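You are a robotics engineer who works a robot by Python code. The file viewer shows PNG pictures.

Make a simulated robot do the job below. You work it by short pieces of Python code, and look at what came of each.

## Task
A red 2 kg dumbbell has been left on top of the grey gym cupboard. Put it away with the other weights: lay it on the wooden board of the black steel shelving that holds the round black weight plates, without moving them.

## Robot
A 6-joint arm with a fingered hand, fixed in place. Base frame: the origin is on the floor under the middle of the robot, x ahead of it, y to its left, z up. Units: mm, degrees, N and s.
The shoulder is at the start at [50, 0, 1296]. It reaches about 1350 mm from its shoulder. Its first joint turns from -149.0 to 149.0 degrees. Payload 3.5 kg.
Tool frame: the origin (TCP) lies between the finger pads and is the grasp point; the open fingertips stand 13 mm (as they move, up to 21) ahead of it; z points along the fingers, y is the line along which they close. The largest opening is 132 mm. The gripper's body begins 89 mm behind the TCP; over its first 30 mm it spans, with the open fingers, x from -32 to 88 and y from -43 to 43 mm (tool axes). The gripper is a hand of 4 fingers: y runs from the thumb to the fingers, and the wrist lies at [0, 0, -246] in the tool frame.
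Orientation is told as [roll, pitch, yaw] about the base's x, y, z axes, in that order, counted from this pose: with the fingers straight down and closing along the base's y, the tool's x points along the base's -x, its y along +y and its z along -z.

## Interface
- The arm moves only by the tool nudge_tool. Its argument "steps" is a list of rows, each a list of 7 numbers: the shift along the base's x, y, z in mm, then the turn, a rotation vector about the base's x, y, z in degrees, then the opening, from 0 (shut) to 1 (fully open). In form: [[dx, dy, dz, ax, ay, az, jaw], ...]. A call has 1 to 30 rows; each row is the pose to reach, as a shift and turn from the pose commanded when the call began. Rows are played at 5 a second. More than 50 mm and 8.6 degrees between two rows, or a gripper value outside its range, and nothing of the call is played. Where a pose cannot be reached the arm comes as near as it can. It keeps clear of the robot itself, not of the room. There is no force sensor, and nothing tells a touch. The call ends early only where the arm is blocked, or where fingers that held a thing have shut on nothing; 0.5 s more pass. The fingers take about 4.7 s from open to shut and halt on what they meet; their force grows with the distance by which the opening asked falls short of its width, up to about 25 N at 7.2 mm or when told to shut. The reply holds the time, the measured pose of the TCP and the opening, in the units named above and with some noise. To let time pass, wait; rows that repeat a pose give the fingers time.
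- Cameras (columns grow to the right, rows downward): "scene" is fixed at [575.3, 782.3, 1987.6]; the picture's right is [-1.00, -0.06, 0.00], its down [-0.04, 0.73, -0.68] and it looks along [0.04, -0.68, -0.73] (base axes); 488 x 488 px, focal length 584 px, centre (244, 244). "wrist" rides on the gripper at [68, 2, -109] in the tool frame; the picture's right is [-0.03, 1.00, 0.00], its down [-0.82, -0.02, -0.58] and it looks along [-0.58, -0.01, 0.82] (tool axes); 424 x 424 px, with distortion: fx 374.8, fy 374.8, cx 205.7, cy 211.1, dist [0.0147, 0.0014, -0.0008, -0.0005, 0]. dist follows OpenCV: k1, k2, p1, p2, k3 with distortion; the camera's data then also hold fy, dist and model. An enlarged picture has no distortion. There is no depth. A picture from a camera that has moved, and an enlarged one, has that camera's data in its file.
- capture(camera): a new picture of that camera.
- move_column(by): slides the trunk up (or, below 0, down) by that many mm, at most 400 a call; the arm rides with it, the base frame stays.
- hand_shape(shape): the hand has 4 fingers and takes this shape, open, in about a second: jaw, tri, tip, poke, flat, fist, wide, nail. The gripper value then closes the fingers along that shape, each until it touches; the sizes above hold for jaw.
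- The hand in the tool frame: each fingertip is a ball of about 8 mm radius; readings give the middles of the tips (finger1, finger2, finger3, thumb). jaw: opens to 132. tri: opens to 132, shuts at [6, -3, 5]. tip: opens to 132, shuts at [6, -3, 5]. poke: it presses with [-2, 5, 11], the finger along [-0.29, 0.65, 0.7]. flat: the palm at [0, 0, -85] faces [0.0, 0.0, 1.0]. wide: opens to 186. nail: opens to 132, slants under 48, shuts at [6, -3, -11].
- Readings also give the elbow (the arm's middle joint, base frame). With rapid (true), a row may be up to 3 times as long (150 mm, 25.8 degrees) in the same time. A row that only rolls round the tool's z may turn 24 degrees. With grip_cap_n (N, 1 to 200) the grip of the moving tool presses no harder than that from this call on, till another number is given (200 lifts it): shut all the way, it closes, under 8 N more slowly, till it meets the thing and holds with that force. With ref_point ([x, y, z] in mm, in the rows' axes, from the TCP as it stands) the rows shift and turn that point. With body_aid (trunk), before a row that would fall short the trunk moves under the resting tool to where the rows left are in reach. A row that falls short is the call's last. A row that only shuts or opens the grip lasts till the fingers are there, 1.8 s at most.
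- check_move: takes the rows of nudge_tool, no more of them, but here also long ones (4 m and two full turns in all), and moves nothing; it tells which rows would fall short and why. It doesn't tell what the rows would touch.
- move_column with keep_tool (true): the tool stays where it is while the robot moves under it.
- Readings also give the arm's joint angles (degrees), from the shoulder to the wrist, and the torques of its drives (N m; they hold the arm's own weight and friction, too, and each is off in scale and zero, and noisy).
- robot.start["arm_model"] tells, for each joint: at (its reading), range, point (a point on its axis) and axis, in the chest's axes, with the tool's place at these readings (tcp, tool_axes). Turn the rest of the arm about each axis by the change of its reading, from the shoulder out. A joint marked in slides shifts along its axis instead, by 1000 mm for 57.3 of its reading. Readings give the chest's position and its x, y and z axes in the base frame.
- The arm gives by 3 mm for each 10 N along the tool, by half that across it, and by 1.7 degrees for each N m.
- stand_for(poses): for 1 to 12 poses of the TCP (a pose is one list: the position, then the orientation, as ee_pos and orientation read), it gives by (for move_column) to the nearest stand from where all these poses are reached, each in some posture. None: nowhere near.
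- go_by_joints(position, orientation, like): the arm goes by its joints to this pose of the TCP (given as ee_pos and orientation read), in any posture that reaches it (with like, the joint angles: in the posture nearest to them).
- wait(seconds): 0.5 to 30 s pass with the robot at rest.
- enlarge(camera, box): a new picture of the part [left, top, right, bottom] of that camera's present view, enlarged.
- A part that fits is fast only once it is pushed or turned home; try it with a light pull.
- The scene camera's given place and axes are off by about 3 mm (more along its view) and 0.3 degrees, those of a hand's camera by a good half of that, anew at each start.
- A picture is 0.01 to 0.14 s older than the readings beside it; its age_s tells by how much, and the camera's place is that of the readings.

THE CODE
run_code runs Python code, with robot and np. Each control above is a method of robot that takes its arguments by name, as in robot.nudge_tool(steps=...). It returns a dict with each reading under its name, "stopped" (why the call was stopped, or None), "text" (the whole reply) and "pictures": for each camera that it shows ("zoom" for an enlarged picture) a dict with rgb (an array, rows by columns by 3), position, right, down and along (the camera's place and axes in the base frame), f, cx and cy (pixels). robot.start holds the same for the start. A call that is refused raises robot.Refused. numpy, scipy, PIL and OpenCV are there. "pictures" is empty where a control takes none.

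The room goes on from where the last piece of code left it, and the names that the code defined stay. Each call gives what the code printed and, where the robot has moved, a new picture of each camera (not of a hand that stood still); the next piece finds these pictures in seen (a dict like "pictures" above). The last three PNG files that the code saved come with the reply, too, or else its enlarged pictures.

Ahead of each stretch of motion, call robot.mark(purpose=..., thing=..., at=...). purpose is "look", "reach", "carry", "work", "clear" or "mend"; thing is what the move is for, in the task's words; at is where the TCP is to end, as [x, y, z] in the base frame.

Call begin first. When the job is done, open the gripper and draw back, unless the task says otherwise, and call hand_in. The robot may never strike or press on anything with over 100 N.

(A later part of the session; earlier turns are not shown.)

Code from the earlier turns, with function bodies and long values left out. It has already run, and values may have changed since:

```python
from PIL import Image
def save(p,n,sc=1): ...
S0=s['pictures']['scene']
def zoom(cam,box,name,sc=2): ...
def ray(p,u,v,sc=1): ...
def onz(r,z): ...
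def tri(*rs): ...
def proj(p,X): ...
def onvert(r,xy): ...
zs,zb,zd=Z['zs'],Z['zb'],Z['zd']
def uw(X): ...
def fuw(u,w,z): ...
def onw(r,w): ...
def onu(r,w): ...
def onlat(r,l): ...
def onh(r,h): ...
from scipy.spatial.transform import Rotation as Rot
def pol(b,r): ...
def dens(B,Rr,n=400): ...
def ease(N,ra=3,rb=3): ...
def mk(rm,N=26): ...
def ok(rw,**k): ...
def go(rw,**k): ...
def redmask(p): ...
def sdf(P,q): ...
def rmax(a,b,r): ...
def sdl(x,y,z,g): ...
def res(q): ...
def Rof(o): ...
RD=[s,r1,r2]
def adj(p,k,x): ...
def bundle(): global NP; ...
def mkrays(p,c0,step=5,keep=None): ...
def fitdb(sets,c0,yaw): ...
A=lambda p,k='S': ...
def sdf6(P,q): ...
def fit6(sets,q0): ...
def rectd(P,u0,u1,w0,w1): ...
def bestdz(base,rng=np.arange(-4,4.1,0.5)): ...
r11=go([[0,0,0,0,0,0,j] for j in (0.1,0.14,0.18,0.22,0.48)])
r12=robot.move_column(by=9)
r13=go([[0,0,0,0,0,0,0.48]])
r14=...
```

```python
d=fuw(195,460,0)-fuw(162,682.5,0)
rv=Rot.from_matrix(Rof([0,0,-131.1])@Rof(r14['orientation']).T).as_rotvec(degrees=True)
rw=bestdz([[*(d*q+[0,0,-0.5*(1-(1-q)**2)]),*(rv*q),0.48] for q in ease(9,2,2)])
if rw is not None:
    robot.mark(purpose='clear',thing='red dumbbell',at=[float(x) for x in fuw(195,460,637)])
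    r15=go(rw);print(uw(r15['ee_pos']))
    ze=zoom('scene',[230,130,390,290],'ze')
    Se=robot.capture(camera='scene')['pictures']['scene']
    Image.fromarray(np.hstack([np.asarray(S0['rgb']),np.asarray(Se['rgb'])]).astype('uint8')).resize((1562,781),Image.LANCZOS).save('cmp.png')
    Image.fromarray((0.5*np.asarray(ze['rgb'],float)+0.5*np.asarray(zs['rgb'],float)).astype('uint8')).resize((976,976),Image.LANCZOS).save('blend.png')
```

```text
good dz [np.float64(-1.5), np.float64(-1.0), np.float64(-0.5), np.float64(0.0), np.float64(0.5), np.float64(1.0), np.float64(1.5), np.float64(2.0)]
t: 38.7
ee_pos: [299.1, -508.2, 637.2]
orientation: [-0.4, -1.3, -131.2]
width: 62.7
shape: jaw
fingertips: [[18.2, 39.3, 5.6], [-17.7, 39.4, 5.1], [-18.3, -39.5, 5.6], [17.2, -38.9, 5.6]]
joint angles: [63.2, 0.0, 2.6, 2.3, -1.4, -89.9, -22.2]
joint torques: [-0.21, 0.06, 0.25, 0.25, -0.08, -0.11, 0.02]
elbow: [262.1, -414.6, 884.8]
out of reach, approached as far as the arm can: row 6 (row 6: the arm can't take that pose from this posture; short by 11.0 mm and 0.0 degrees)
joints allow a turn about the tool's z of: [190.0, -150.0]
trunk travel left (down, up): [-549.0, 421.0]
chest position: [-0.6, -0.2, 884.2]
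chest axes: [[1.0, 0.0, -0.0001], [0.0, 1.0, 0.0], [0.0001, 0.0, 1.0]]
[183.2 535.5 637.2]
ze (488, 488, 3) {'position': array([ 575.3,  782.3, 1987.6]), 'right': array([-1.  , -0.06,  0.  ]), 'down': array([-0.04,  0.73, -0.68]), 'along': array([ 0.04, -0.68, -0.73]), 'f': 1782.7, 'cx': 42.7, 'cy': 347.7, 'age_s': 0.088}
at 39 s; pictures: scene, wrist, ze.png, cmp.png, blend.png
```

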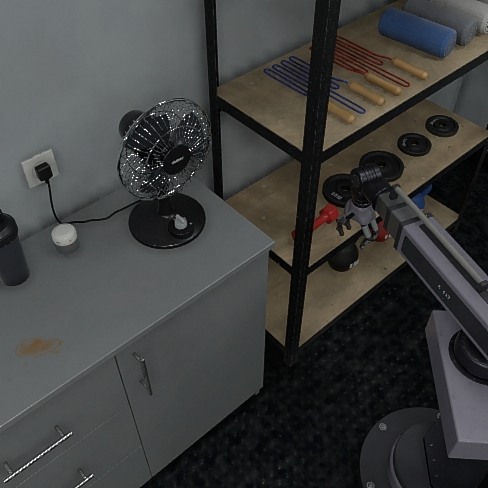

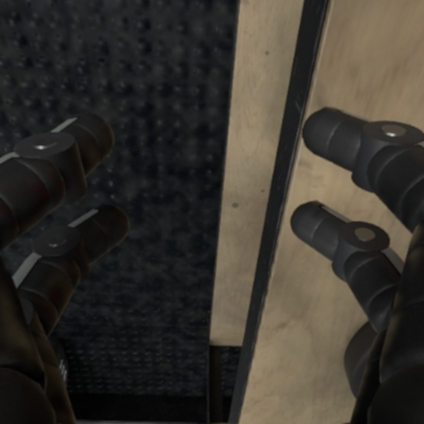

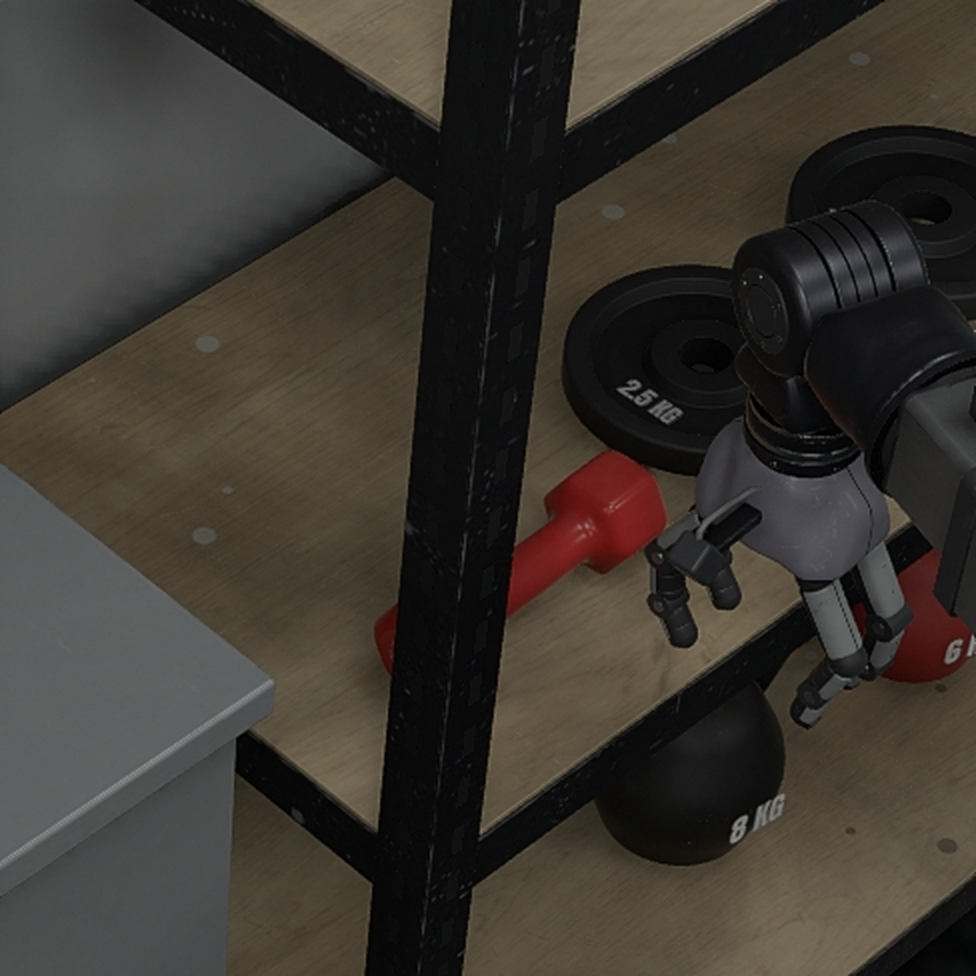

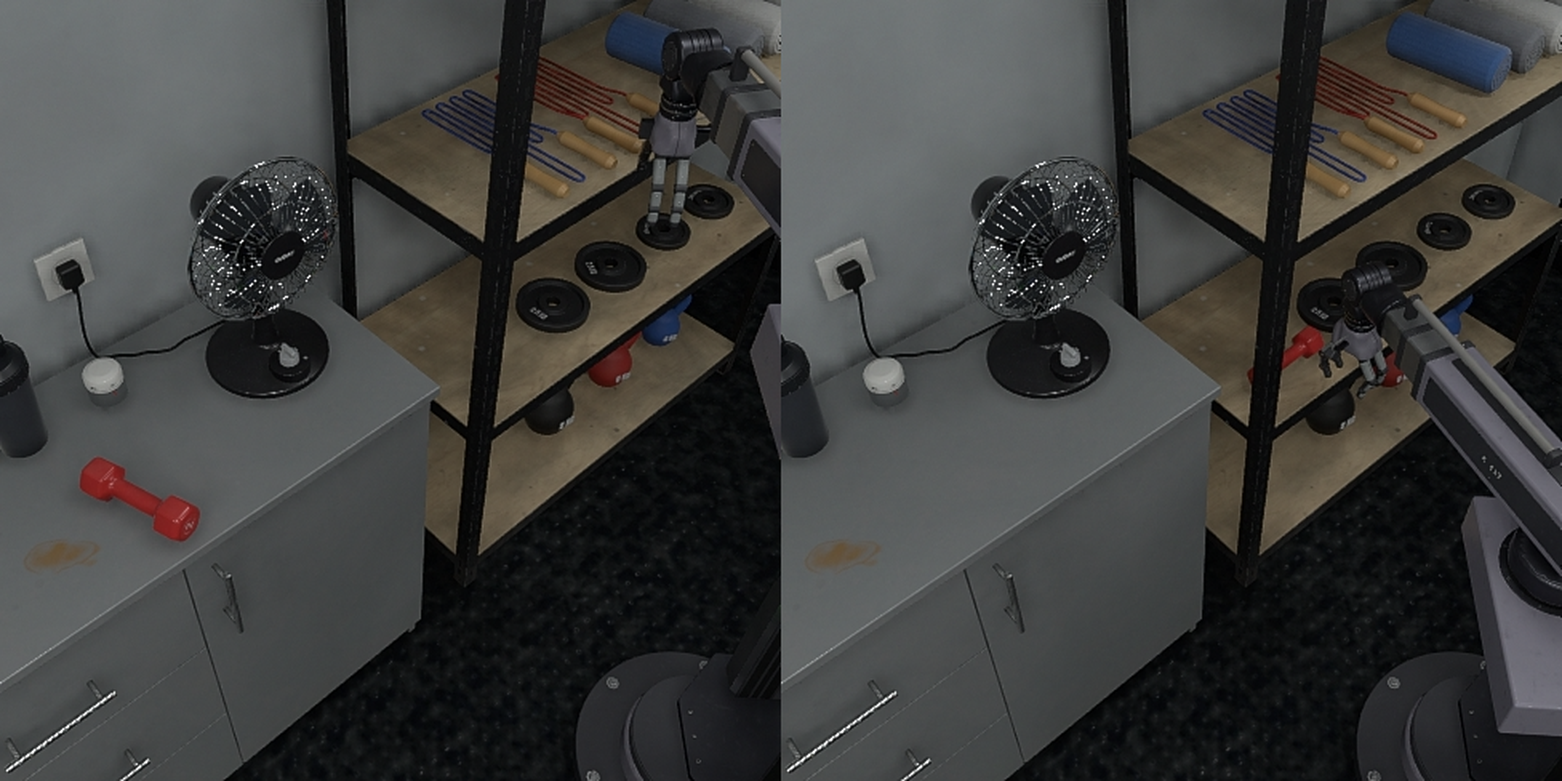

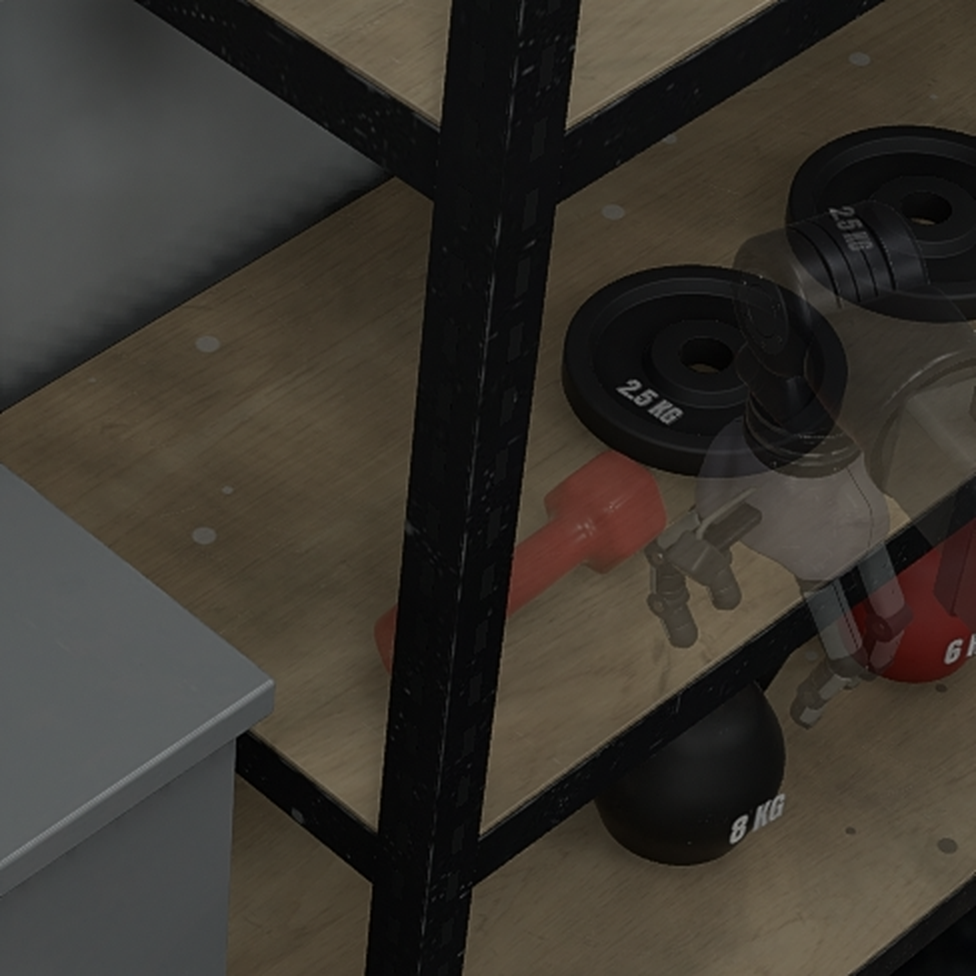

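```python
d=fuw(195,460,0)-fuw(183.2,535.5,0)
rw=bestdz([[*(d*q),0,0,0,0.48] for q in ease(4,1,1)],np.arange(-6,6.1,0.5))
if rw is not None:
    robot.mark(purpose='clear',thing='red dumbbell',at=[float(x) for x in fuw(195,460,637)])
    r16=go(rw);print(uw(r16['ee_pos']))
    ze=zoom('scene',[230,130,390,290],'ze')
    c=fuw(162,684,593)
    q,e=fitdb([mkrays(A(ze),c,1,keep=lambda c:c[:,0]>262)],c,-135);print(uw(q[:3]),q[3],e)
    zoom('scene',[270,90,488,308],'zend')
```

```text
good dz [np.float64(-0.5), np.float64(0.0), np.float64(0.5), np.float64(1.0), np.float64(1.5), np.float64(2.0), np.float64(2.5)]
t: 40.1
ee_pos: [237.1, -461.3, 637.6]
orientation: [-0.4, -1.3, -131.2]
width: 62.7
shape: jaw
fingertips: [[18.2, 39.3, 5.6], [-17.7, 39.4, 5.1], [-18.3, -39.5, 5.6], [17.2, -38.9, 5.6]]
joint angles: [67.4, 0.0, 0.6, 0.4, -1.4, -89.8, -26.3]
joint torques: [-0.4, 0.05, -0.01, 0.14, -0.06, -0.1, 0.03]
elbow: [203.1, -365.2, 883.7]
joints allow a turn about the tool's z of: [190.0, -140.0]
trunk travel left (down, up): [-549.0, 421.0]
chest position: [-0.6, -0.2, 884.2]
chest axes: [[1.0, 0.0, 0.0], [0.0, 1.0, 0.0], [0.0, 0.0, 1.0]]
[193.9 458.5 637.6]
ze (488, 488, 3) {'position': array([ 575.3,  782.3, 1987.6]), 'right': array([-1.  , -0.06,  0.  ]), 'down': array([-0.04,  0.73, -0.68]), 'along': array([ 0.04, -0.68, -0.73]), 'f': 1782.7, 'cx': 42.7, 'cy': 347.7, 'age_s': 0.083}
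[161.9 684.3 591.3] -133.03015204305848 0.31715632950367656
zend (488, 488, 3) {'position': array([ 575.3,  782.3, 1987.6]), 'right': array([-1.  , -0.06,  0.  ]), 'down': array([-0.04,  0.73, -0.68]), 'along': array([ 0.04, -0.68, -0.73]), 'f': 1308.4, 'cx': -58.2, 'cy': 344.7, 'age_s': 0.083}
at 40 s; pictures: scene, wrist, ze.png, zend.png
```

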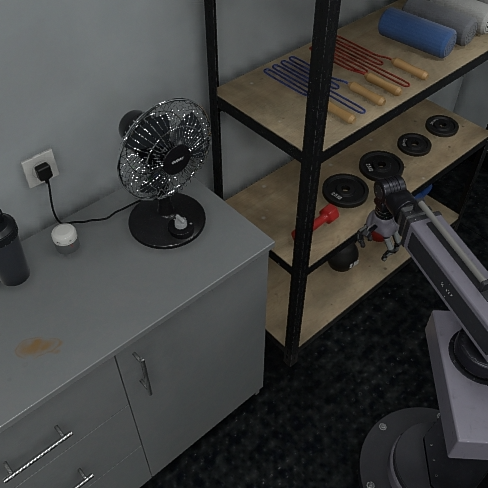

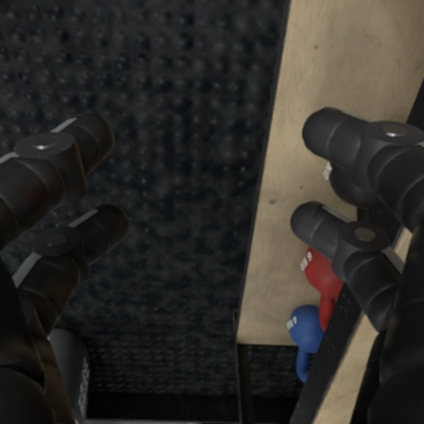

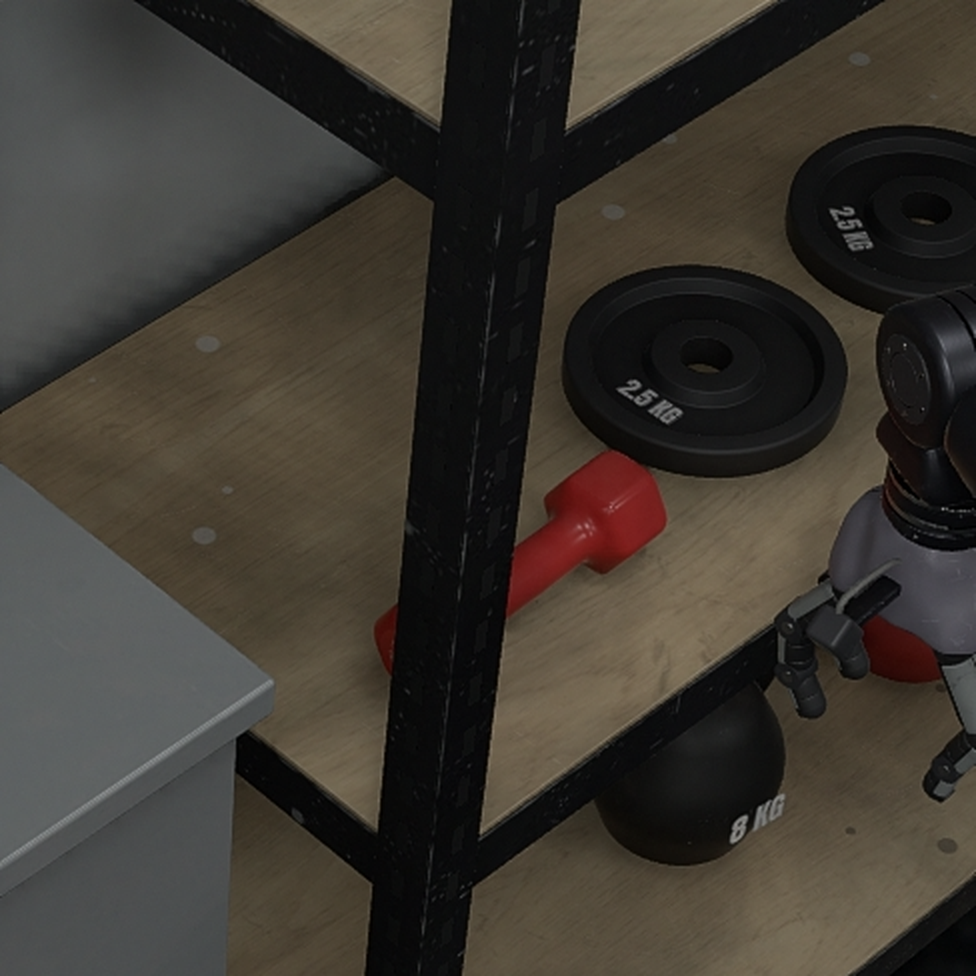

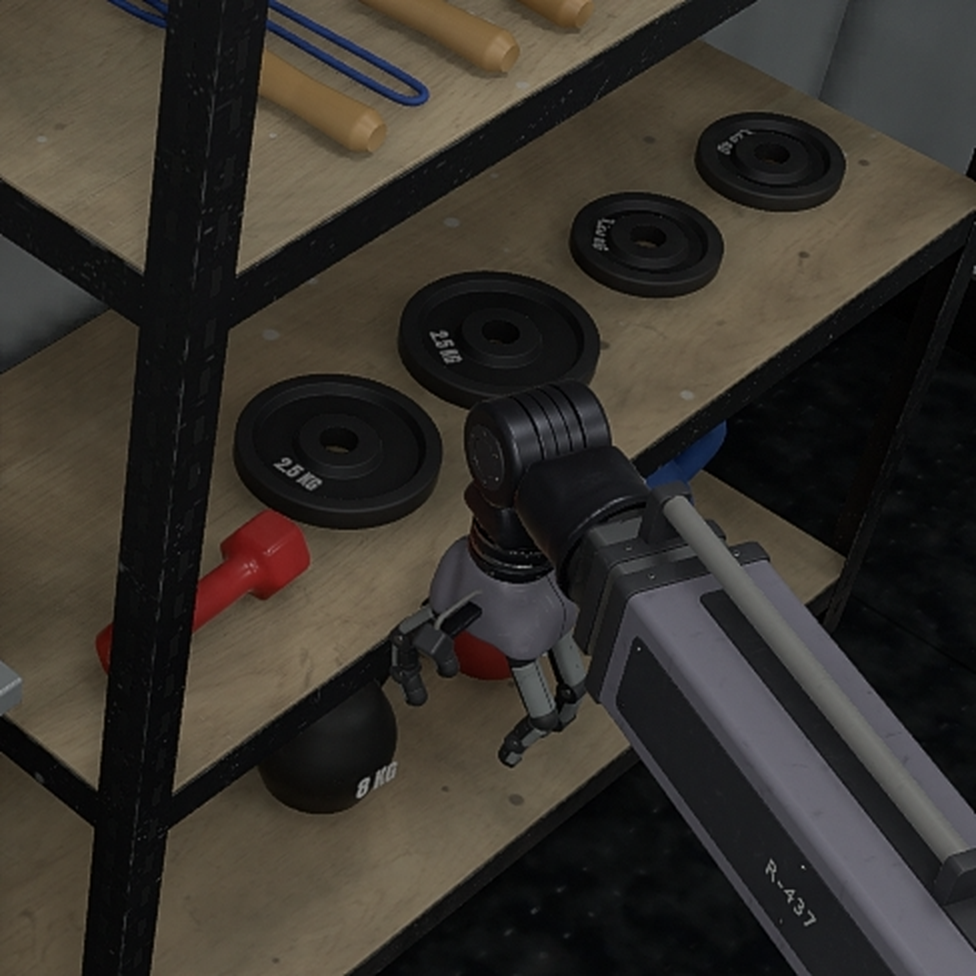

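Request:
hand_in()

```text
Handed in.
```

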